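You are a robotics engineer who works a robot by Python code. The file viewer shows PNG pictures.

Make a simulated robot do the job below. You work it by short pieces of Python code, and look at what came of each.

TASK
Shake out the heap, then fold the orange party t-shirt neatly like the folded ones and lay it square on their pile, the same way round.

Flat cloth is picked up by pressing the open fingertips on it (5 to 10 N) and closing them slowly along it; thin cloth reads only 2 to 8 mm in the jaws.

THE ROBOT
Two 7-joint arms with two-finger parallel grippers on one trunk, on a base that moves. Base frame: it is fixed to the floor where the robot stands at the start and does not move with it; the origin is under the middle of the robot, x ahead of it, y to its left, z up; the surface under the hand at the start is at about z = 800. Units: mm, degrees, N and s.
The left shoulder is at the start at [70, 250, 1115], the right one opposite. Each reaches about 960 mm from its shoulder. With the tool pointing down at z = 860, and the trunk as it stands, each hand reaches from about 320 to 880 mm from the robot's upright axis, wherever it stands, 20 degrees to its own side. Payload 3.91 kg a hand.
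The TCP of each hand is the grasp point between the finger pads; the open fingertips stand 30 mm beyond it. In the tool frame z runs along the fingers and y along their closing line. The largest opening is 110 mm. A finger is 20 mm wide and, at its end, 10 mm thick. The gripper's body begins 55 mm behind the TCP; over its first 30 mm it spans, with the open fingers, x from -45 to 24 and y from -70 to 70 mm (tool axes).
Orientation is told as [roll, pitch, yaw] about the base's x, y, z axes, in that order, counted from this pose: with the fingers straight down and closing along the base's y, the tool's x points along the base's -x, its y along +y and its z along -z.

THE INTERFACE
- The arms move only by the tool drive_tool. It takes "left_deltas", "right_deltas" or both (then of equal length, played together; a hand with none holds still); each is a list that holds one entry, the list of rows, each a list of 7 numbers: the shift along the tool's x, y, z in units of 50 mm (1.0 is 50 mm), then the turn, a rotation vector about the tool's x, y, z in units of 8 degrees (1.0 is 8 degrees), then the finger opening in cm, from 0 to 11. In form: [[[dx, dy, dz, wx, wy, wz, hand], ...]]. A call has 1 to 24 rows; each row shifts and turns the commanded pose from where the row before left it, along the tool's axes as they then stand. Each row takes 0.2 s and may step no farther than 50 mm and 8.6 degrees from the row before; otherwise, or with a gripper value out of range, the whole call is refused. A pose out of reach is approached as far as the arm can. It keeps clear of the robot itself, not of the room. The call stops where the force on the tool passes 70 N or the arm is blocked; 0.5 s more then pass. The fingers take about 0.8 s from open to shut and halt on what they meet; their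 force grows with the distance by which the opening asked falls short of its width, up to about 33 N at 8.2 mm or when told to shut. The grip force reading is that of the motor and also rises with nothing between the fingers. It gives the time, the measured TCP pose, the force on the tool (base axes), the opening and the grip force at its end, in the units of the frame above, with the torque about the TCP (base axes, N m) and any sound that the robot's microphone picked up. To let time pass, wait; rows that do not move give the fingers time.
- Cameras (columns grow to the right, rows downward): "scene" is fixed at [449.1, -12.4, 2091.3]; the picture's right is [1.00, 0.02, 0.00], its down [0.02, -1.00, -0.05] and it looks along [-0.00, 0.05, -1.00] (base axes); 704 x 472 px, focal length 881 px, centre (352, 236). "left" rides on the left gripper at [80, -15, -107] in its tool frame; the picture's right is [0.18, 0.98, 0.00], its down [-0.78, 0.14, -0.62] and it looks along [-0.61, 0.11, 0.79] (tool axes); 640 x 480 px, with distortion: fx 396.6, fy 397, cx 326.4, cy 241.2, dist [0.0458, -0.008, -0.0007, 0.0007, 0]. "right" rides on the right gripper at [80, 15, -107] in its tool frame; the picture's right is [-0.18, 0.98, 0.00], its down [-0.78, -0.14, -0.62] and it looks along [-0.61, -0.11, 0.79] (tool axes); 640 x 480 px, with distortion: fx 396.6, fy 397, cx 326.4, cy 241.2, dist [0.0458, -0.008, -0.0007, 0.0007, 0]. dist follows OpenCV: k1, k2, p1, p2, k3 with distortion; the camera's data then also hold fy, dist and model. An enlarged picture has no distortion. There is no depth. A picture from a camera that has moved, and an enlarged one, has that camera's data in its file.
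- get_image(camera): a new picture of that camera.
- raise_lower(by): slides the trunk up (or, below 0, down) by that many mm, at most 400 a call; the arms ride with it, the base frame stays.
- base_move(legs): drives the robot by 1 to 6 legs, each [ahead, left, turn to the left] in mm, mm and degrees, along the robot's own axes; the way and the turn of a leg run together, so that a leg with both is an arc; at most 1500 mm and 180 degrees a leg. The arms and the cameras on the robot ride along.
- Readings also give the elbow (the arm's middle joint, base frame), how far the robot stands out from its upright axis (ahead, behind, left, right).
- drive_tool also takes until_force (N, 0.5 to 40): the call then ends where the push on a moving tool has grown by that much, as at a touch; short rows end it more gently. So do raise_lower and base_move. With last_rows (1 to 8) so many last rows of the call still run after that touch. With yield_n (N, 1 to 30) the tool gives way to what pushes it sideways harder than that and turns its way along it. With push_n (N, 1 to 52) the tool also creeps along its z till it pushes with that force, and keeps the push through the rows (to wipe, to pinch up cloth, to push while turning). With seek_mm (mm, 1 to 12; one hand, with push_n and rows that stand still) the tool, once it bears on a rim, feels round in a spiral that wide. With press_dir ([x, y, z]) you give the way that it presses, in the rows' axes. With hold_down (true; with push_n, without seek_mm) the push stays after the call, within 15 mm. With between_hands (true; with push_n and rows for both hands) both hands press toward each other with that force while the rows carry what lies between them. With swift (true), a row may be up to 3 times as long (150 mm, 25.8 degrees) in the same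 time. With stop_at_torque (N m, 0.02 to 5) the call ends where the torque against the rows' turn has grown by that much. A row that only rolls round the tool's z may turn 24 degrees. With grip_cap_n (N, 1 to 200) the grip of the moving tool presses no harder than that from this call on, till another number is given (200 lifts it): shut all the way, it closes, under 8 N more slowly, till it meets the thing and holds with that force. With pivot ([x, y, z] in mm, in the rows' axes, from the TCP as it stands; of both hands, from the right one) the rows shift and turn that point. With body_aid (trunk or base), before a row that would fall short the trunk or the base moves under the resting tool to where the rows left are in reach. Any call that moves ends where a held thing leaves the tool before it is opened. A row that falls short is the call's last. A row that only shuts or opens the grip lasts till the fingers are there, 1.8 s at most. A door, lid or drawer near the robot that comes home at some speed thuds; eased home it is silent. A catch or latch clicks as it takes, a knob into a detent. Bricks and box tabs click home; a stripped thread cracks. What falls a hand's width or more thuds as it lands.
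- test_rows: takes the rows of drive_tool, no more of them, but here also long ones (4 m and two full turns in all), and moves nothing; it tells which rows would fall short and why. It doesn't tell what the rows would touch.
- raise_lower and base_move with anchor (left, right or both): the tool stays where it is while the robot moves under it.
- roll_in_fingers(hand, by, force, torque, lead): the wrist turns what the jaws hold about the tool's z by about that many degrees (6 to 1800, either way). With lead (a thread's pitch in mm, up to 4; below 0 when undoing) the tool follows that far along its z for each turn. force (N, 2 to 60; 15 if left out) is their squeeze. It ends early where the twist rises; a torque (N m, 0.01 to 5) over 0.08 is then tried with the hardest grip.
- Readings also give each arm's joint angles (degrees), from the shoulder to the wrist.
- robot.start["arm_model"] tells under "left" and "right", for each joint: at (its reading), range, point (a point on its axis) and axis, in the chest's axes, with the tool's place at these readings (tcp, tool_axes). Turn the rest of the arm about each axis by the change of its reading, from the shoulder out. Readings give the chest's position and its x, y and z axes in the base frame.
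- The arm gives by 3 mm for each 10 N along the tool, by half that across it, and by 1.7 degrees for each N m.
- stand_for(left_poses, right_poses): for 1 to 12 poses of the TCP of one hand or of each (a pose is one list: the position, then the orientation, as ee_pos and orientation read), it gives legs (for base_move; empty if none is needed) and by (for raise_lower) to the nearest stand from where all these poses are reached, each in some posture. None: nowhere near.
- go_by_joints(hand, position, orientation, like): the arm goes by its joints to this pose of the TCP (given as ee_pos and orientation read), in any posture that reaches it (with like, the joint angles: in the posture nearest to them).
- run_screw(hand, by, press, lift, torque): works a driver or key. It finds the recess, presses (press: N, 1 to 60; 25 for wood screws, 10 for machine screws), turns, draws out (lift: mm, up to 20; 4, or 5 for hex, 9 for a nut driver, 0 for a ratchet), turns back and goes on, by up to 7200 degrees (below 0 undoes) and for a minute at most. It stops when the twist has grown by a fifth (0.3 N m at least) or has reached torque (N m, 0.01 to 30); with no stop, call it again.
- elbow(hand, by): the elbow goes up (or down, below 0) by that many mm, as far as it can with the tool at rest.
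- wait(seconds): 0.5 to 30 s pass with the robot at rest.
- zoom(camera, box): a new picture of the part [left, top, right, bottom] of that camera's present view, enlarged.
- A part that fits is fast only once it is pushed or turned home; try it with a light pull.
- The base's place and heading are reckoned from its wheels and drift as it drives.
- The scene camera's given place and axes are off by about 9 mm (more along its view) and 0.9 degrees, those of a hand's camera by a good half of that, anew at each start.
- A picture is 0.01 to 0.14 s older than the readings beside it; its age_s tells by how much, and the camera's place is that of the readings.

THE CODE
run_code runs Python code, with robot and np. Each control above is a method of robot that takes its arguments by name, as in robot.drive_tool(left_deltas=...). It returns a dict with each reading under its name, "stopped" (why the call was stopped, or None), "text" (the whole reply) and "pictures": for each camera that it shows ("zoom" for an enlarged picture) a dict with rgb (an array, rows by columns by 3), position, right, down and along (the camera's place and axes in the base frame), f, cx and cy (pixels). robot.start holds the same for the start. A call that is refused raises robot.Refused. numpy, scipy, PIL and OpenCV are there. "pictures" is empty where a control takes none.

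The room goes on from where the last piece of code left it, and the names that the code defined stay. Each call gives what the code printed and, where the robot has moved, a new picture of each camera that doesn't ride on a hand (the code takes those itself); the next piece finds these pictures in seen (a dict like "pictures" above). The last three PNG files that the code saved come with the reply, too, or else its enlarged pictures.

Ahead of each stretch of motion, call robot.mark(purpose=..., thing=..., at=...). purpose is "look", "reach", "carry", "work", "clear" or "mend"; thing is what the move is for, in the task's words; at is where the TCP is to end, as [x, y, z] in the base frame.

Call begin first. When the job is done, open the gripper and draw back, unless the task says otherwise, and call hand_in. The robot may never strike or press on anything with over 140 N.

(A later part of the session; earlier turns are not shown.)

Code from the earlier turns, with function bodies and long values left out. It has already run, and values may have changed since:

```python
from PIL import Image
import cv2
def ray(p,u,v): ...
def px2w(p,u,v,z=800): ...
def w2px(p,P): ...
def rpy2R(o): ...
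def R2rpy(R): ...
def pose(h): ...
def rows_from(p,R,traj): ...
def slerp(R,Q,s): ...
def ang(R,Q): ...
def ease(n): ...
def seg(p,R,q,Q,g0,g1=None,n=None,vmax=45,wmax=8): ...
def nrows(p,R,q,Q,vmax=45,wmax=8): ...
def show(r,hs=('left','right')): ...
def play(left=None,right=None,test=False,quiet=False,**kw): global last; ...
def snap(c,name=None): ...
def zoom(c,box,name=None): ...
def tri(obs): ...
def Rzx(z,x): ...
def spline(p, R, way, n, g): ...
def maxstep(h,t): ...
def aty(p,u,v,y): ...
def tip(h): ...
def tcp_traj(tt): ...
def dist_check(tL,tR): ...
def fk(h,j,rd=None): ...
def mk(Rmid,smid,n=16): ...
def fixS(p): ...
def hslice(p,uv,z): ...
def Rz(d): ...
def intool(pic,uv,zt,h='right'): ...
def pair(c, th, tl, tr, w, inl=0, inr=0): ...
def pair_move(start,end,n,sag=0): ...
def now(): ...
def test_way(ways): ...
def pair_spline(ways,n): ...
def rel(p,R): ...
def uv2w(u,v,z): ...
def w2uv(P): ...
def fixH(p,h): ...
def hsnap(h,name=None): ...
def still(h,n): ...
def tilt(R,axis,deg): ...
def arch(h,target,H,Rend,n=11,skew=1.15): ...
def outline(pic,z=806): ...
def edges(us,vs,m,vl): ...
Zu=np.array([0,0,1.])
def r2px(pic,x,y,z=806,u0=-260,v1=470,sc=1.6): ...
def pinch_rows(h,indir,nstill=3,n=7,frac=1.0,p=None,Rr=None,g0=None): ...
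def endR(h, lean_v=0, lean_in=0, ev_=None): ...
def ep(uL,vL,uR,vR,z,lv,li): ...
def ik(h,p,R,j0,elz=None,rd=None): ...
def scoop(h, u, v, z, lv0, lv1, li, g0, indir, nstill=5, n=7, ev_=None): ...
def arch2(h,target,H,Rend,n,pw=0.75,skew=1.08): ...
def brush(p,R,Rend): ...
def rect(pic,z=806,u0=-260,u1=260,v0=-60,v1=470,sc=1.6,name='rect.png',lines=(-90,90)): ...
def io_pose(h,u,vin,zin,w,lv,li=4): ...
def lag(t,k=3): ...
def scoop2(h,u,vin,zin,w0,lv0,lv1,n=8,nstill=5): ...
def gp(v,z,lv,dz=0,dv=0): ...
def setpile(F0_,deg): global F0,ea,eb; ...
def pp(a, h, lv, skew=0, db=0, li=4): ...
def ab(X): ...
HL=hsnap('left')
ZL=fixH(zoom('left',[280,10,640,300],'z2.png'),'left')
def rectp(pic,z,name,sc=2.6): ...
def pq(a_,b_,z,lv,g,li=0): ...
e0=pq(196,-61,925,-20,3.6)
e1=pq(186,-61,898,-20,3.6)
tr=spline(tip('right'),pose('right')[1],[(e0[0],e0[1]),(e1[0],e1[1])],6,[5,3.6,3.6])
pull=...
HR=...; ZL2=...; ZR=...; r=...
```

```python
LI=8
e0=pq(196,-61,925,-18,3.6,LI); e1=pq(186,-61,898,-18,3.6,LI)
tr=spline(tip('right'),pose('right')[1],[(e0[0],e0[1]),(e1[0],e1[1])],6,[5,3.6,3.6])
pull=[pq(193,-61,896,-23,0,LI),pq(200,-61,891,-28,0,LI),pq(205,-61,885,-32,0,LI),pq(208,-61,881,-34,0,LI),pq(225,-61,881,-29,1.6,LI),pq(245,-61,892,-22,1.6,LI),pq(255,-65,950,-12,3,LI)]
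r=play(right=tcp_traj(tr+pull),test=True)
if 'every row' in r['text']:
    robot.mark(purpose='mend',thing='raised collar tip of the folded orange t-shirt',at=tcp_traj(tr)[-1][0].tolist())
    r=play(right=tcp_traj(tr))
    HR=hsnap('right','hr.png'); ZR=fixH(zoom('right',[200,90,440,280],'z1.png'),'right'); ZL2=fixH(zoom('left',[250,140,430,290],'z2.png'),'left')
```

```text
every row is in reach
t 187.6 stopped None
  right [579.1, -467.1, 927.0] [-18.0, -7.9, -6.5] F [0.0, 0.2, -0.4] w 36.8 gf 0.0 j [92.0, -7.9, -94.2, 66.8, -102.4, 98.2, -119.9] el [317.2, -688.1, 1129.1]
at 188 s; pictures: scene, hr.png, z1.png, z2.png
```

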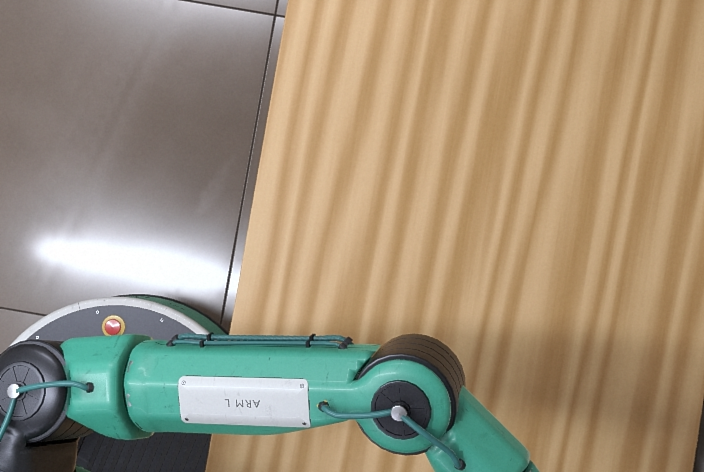

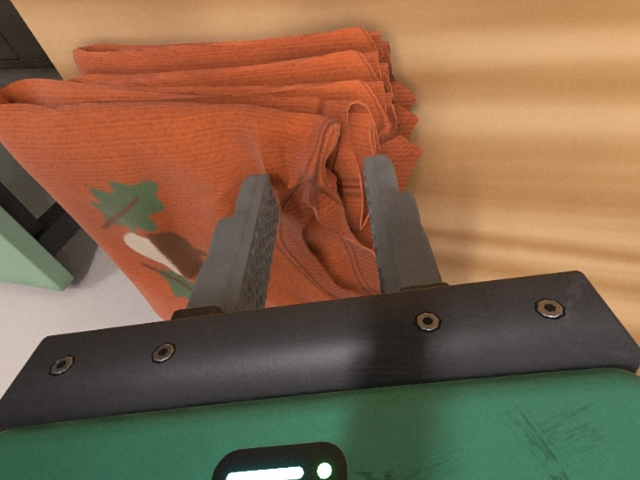

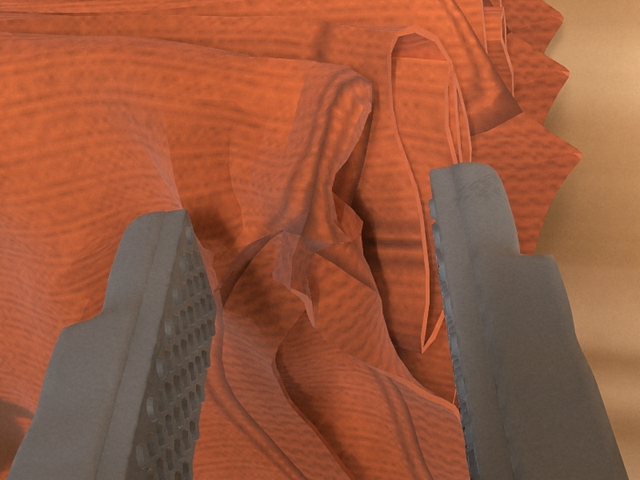

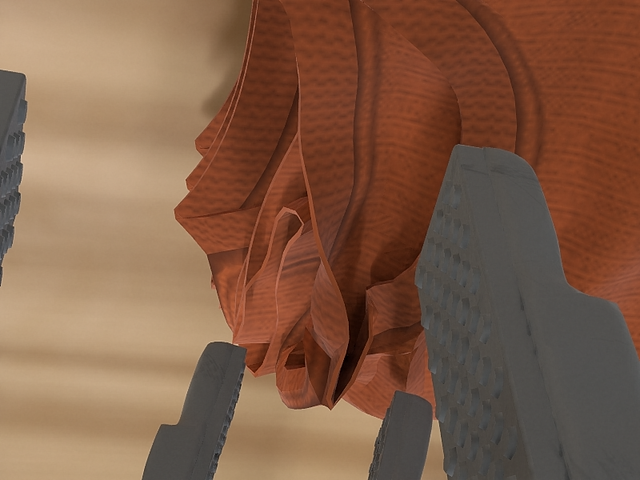

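```python
for a_ in [(288,233),(273,277),(315,325),(308,300),(352,240),(362,85),(275,358),(226,300)]:
    out=[]
    for b_ in [(332,408),(349,322),(368,345),(366,292),(290,405),(322,262)]:
        X,res=tri([(ZR,a_),(ZL2,b_)])
        if res[0]<2.2: out.append((b_,ab(X).tolist(),float(res[0])))
    print(a_,out)
p,Rr=pose('right')
for sgn in (1,-1):
    for sx in (10,-10): X=p+Rr@np.array([sx,sgn*18.4,30]); print(sgn,sx,ab(X),w2px(ZL2,X).round(),w2px(ZR,X).round())
```

```text
(288, 233) [((332, 408), [185.7, -67.6, 904.9], 1.8), ((349, 322), [179.4, -53.9, 887.7], 0.5), ((366, 292), [175.5, -48.4, 881.3], 0.0)]
(273, 277) [((332, 408), [185.8, -63.5, 909.7], 0.2), ((368, 345), [177.8, -51.9, 897.4], 1.0), ((366, 292), [175.7, -43.9, 887.6], 2.0)]
(315, 325) [((349, 322), [184.5, -43.2, 899.1], 0.5), ((366, 292), [181.1, -37.4, 893.6], 1.0)]
(308, 300) [((349, 322), [183.2, -46.0, 896.0], 0.2), ((366, 292), [179.6, -40.4, 890.3], 0.8)]
(352, 240) [((290, 405), [196.5, -67.2, 905.3], 1.2), ((322, 262), [186.7, -43.5, 876.5], 1.2)]
(362, 85) [((322, 262), [182.5, -61.1, 853.8], 1.5)]
(275, 358) [((332, 408), [187.9, -55.3, 918.1], 0.7), ((368, 345), [180.5, -43.2, 907.3], 0.0)]
(226, 300) []
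1 10 [205.  -69.  891.7] [247. 370.] [420. 176.]
1 -10 [205.8 -49.2 894.5] [258. 321.] [436. 287.]
-1 10 [170.  -69.3 903. ] [381. 407.] [182. 215.]
-1 -10 [170.7 -49.5 905.7] [399. 361.] [215. 321.]
at 188 s; pictures: none, as the robot has not moved
```

```python
t=[pq(185,-60,894,-18,3.6,LI),pq(184,-60,892,-18,3.0,LI),pq(184,-60,892,-18,2.0,LI),pq(184,-60,892,-18,0,LI)]
r=play(right=tcp_traj(t))
ZR0=zoom('right',[200,90,440,280],'z3.png')
if 1.0<r['right_width']<12:
    pull=[pq(189,-60,892,-22,0,LI),pq(195,-60,889,-27,0,LI),pq(200,-60,885,-31,0,LI),pq(204,-60,881,-34,0,LI)]
    r=play(right=tcp_traj(pull))
HR=hsnap('right','hr.png'); HL=hsnap('left','hl.png')
```

```text
t 189.1 stopped None
  right [577.7, -470.8, 919.5] [-18.2, -7.6, -6.0] F [-0.1, -0.2, -0.3] w 2.7 gf 32.7 j [91.5, -7.4, -94.7, 67.3, -102.7, 97.8, -120.3] el [316.0, -692.0, 1126.0]
t 190.4 stopped None
  right [581.8, -444.0, 906.6] [-34.1, -6.5, -4.1] F [-0.3, -0.3, -0.2] w 2.7 gf 33.1 j [91.9, -19.2, -102.5, 54.9, -105.2, 105.3, -123.4] el [324.0, -610.0, 1125.0]
at 190 s; pictures: scene, z3.png, hr.png, hl.png
```

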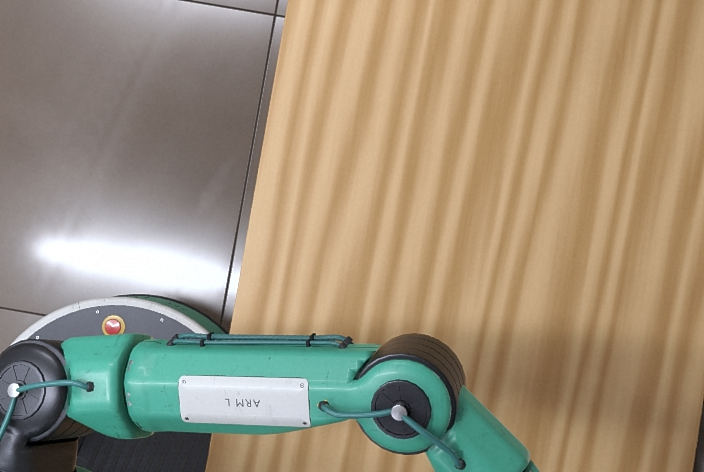

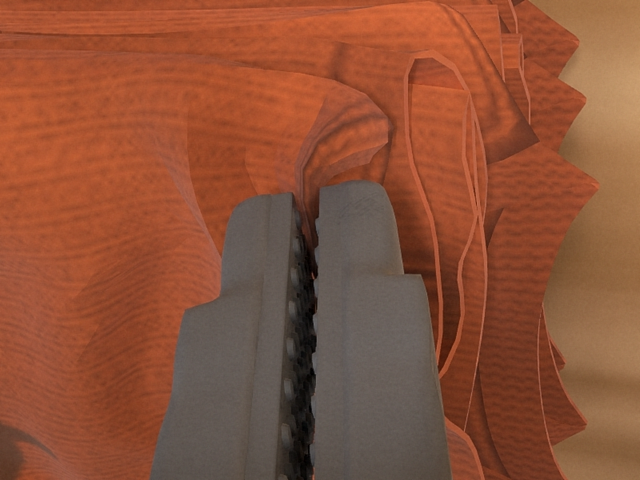

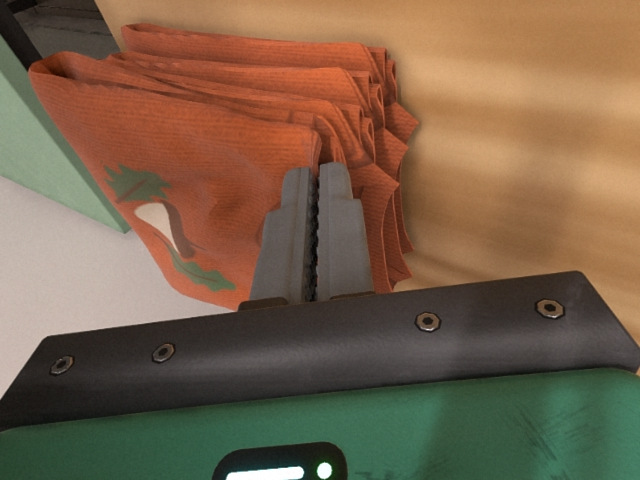

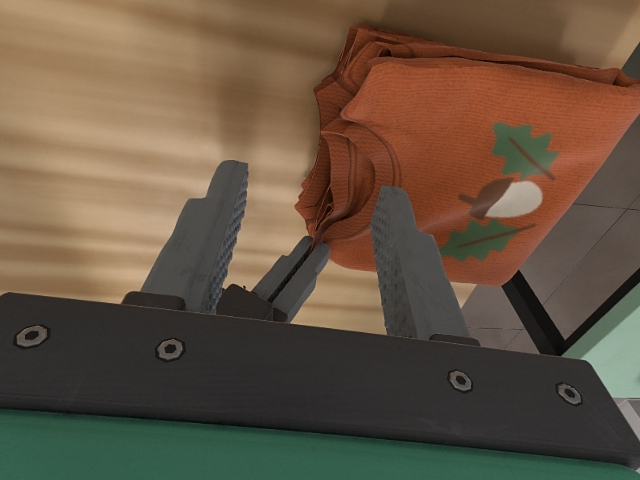

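```python
t=[pq(205,-60,879,-34,0,LI),pq(207,-60,879,-34,1.5,LI),pq(212,-60,877,-33,1.5,LI),pq(220,-60,874,-30,1.5,LI),pq(229,-60,872,-27,1.5,LI),pq(240,-60,873,-23,1.5,LI),pq(252,-60,882,-19,1.5,LI),
   pq(260,-62,905,-15,2.5,7),pq(262,-65,940,-11,3.5,6),pq(258,-68,975,-8,4.5,5),pq(252,-70,995,-7,5,4)]
tR=tcp_traj(t)
r=play(right=tR,test=True)
if 'every row' in r['text']:
    robot.mark(purpose='clear',thing='folded orange t-shirt on the pile',at=tR[-1][0].tolist())
    r=play(right=tR)
    HR=hsnap('right'); HL=hsnap('left')
    ZR=fixH(zoom('right',[0,15,360,300],'z1.png'),'right'); ZL=fixH(zoom('left',[280,10,640,300],'z2.png'),'left'); rectp(HL,888,'z3.png')
```

```text
every row is in reach
t 192.9 stopped None
  right [579.8, -407.2, 1024.7] [-7.3, -3.9, -8.3] F [0.0, 0.0, -0.4] w 50.2 gf 0.0 j [96.6, -12.8, -83.1, 59.4, -94.6, 102.0, -121.6] el [319.2, -654.2, 1163.9]
at 193 s; pictures: scene, z1.png, z2.png, z3.png
```

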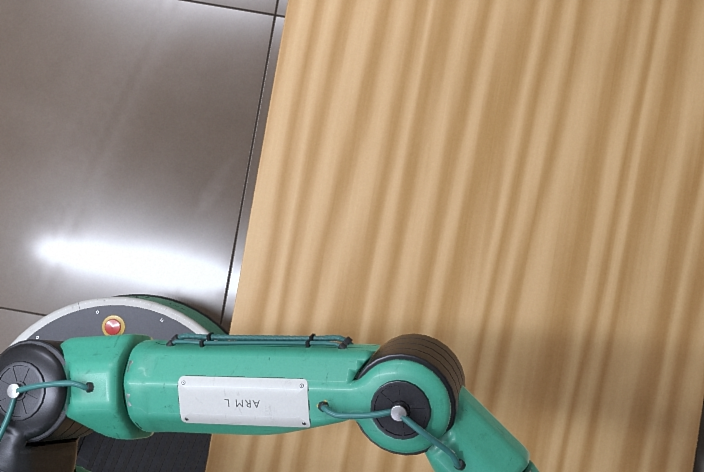

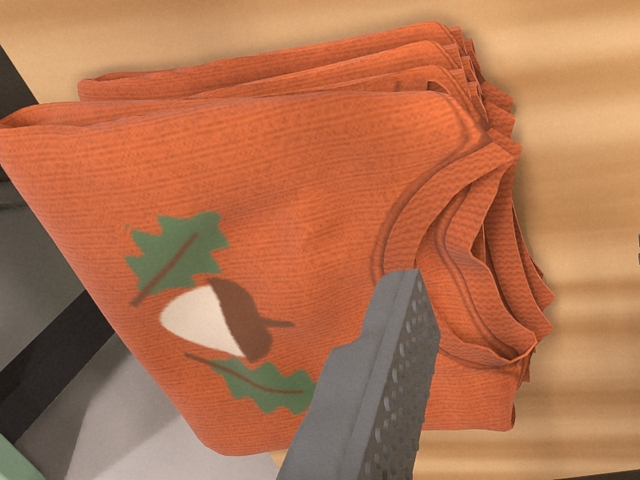

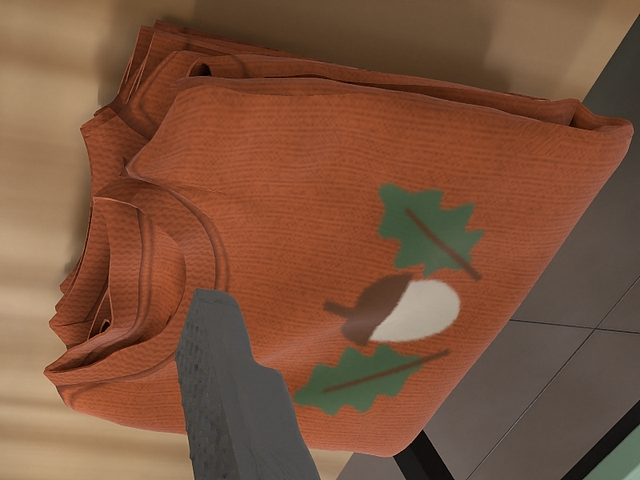

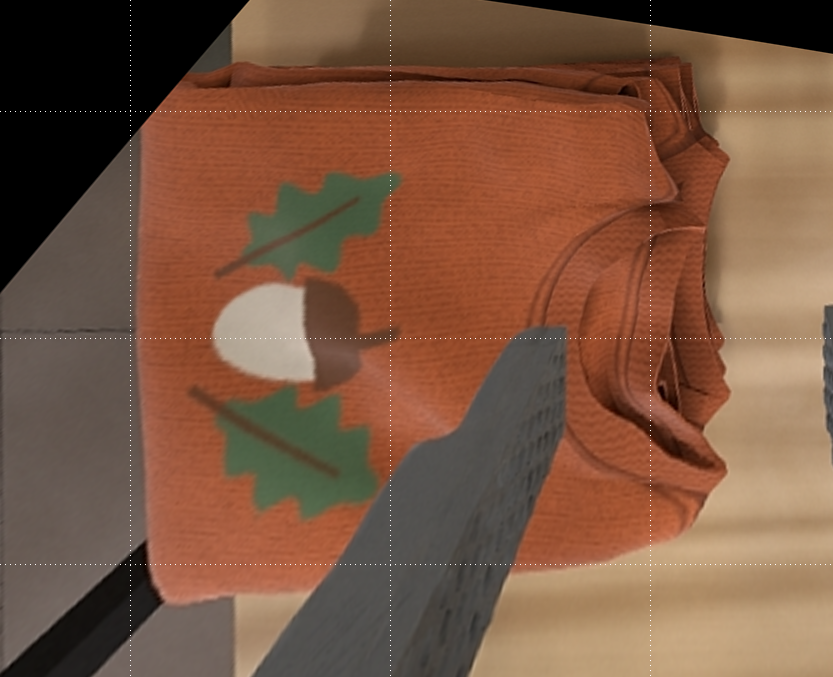

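```python
M={}
for k,o in [('neckN',[(ZR,(516,159)),(ZL,(45,372))]),('neckF',[(ZR,(535,349)),(ZL,(95,198))]),('shF',[(ZR,(511,429)),(ZL,(180,88))]),('shN',[(ZR,(445,94)),(ZL,(78,411))]),
            ('foldF',[(ZR,(213,452)),(ZL,(632,132))]),('foldN',[(ZR,(0,130)),(ZL,(397,455))]),('acorn',[(ZR,(160,319)),(ZL,(461,303))]),('stem',[(ZR,(292,324)),(ZL,(325,305))]),
            ('pile bottom neckF',[(ZR,(555,299)),(ZL,(97,111))]),('pile top neckF',[(ZR,(553,327)),(ZL,(81,129))])]:
    X,res=tri(o); M[k]=ab(X); print(k,M[k],res)
tl=seg(tip('left'),pose('left')[1],tip('left')+Zu*85+ea*50-eb*10,endR('left',6,6,ea),5,11,n=5)
tr=seg(tip('right'),pose('right')[1],tip('right')+Zu*85+ea*40-eb*60,endR('right',6,6,ea),5,11,n=5)
tL,tR=tcp_traj(tl),tcp_traj(tr)
r=play(left=tL,right=tR,test=True)
if 'every row' in r['text']:
    robot.mark(purpose='clear',thing='pile of folded t-shirts',at=tR[-1][0].tolist())
    r=play(left=tL,right=tR)
    HR=hsnap('right','hr.png'); HL=hsnap('left','hl.png')
```

```text
neckN [228.5 -54.3 884.7] [0.6 0.6]
neckF [218.5  39.5 883.1] [0.6 0.6]
shF [196.7  88.  888.1] [0.5 0.5]
shN [207.8 -80.9 883.8] [0.7 0.7]
foldF [ 11.3  98.4 888. ] [2.2 2.2]
foldN [ 21.4 -93.2 889.9] [6.3 6.3]
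acorn [ 30.3   6.7 881.3] [2.2 2.2]
stem [109.    6.7 894.3] [2. 2.]
pile bottom neckF [216.8  53.3 825. ] [2.1 2.1]
pile top neckF [222.3  53.2 849.5] [1.8 1.8]
every row is in reach
t 195.1 stopped None
  left [718.7, -397.3, 1114.3] [-6.1, -6.0, 172.0] F [-0.1, -0.7, 0.0] w 110.0 gf 0.0 j [114.3, 22.6, -110.2, 54.0, -66.6, 103.5, 41.7] el [479.1, -149.1, 1264.9]
  right [524.2, -365.7, 1109.1] [6.3, -6.1, -9.5] F [0.1, -0.3, -0.5] w 110.0 gf 0.0 j [100.6, -8.0, -74.5, 73.1, -87.7, 98.2, -109.8] el [309.8, -686.0, 1194.0]
at 195 s; pictures: scene, hr.png, hl.png
```

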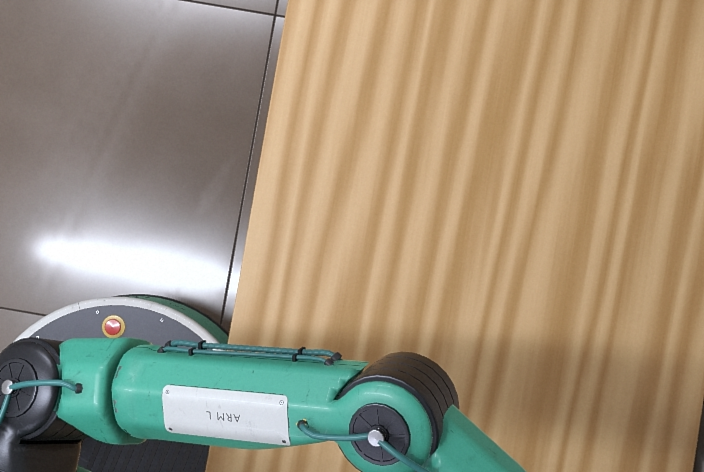

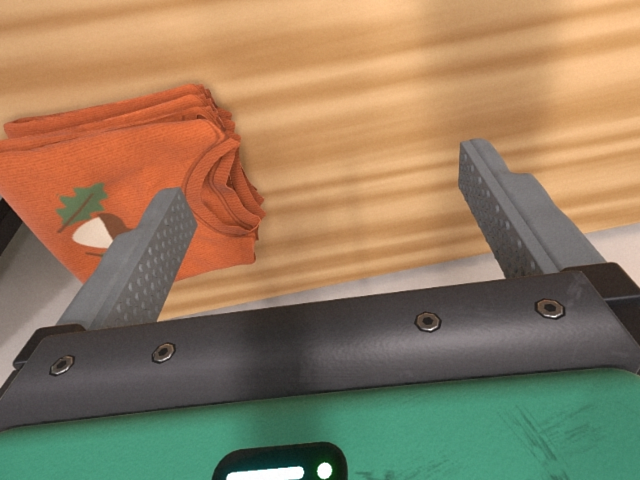

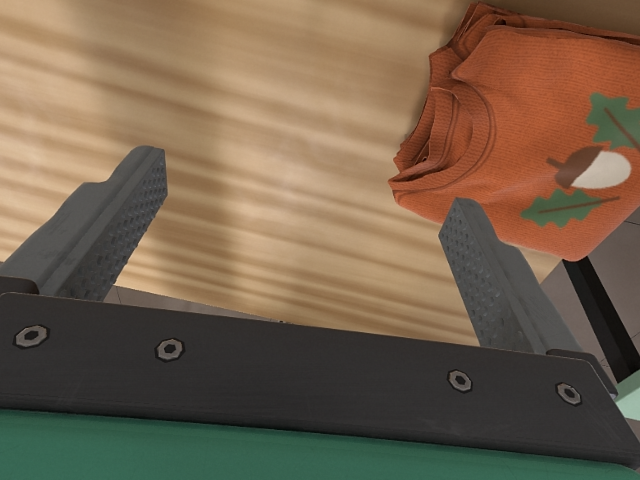

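Request:
hand_in()

```text
Handed in.
```

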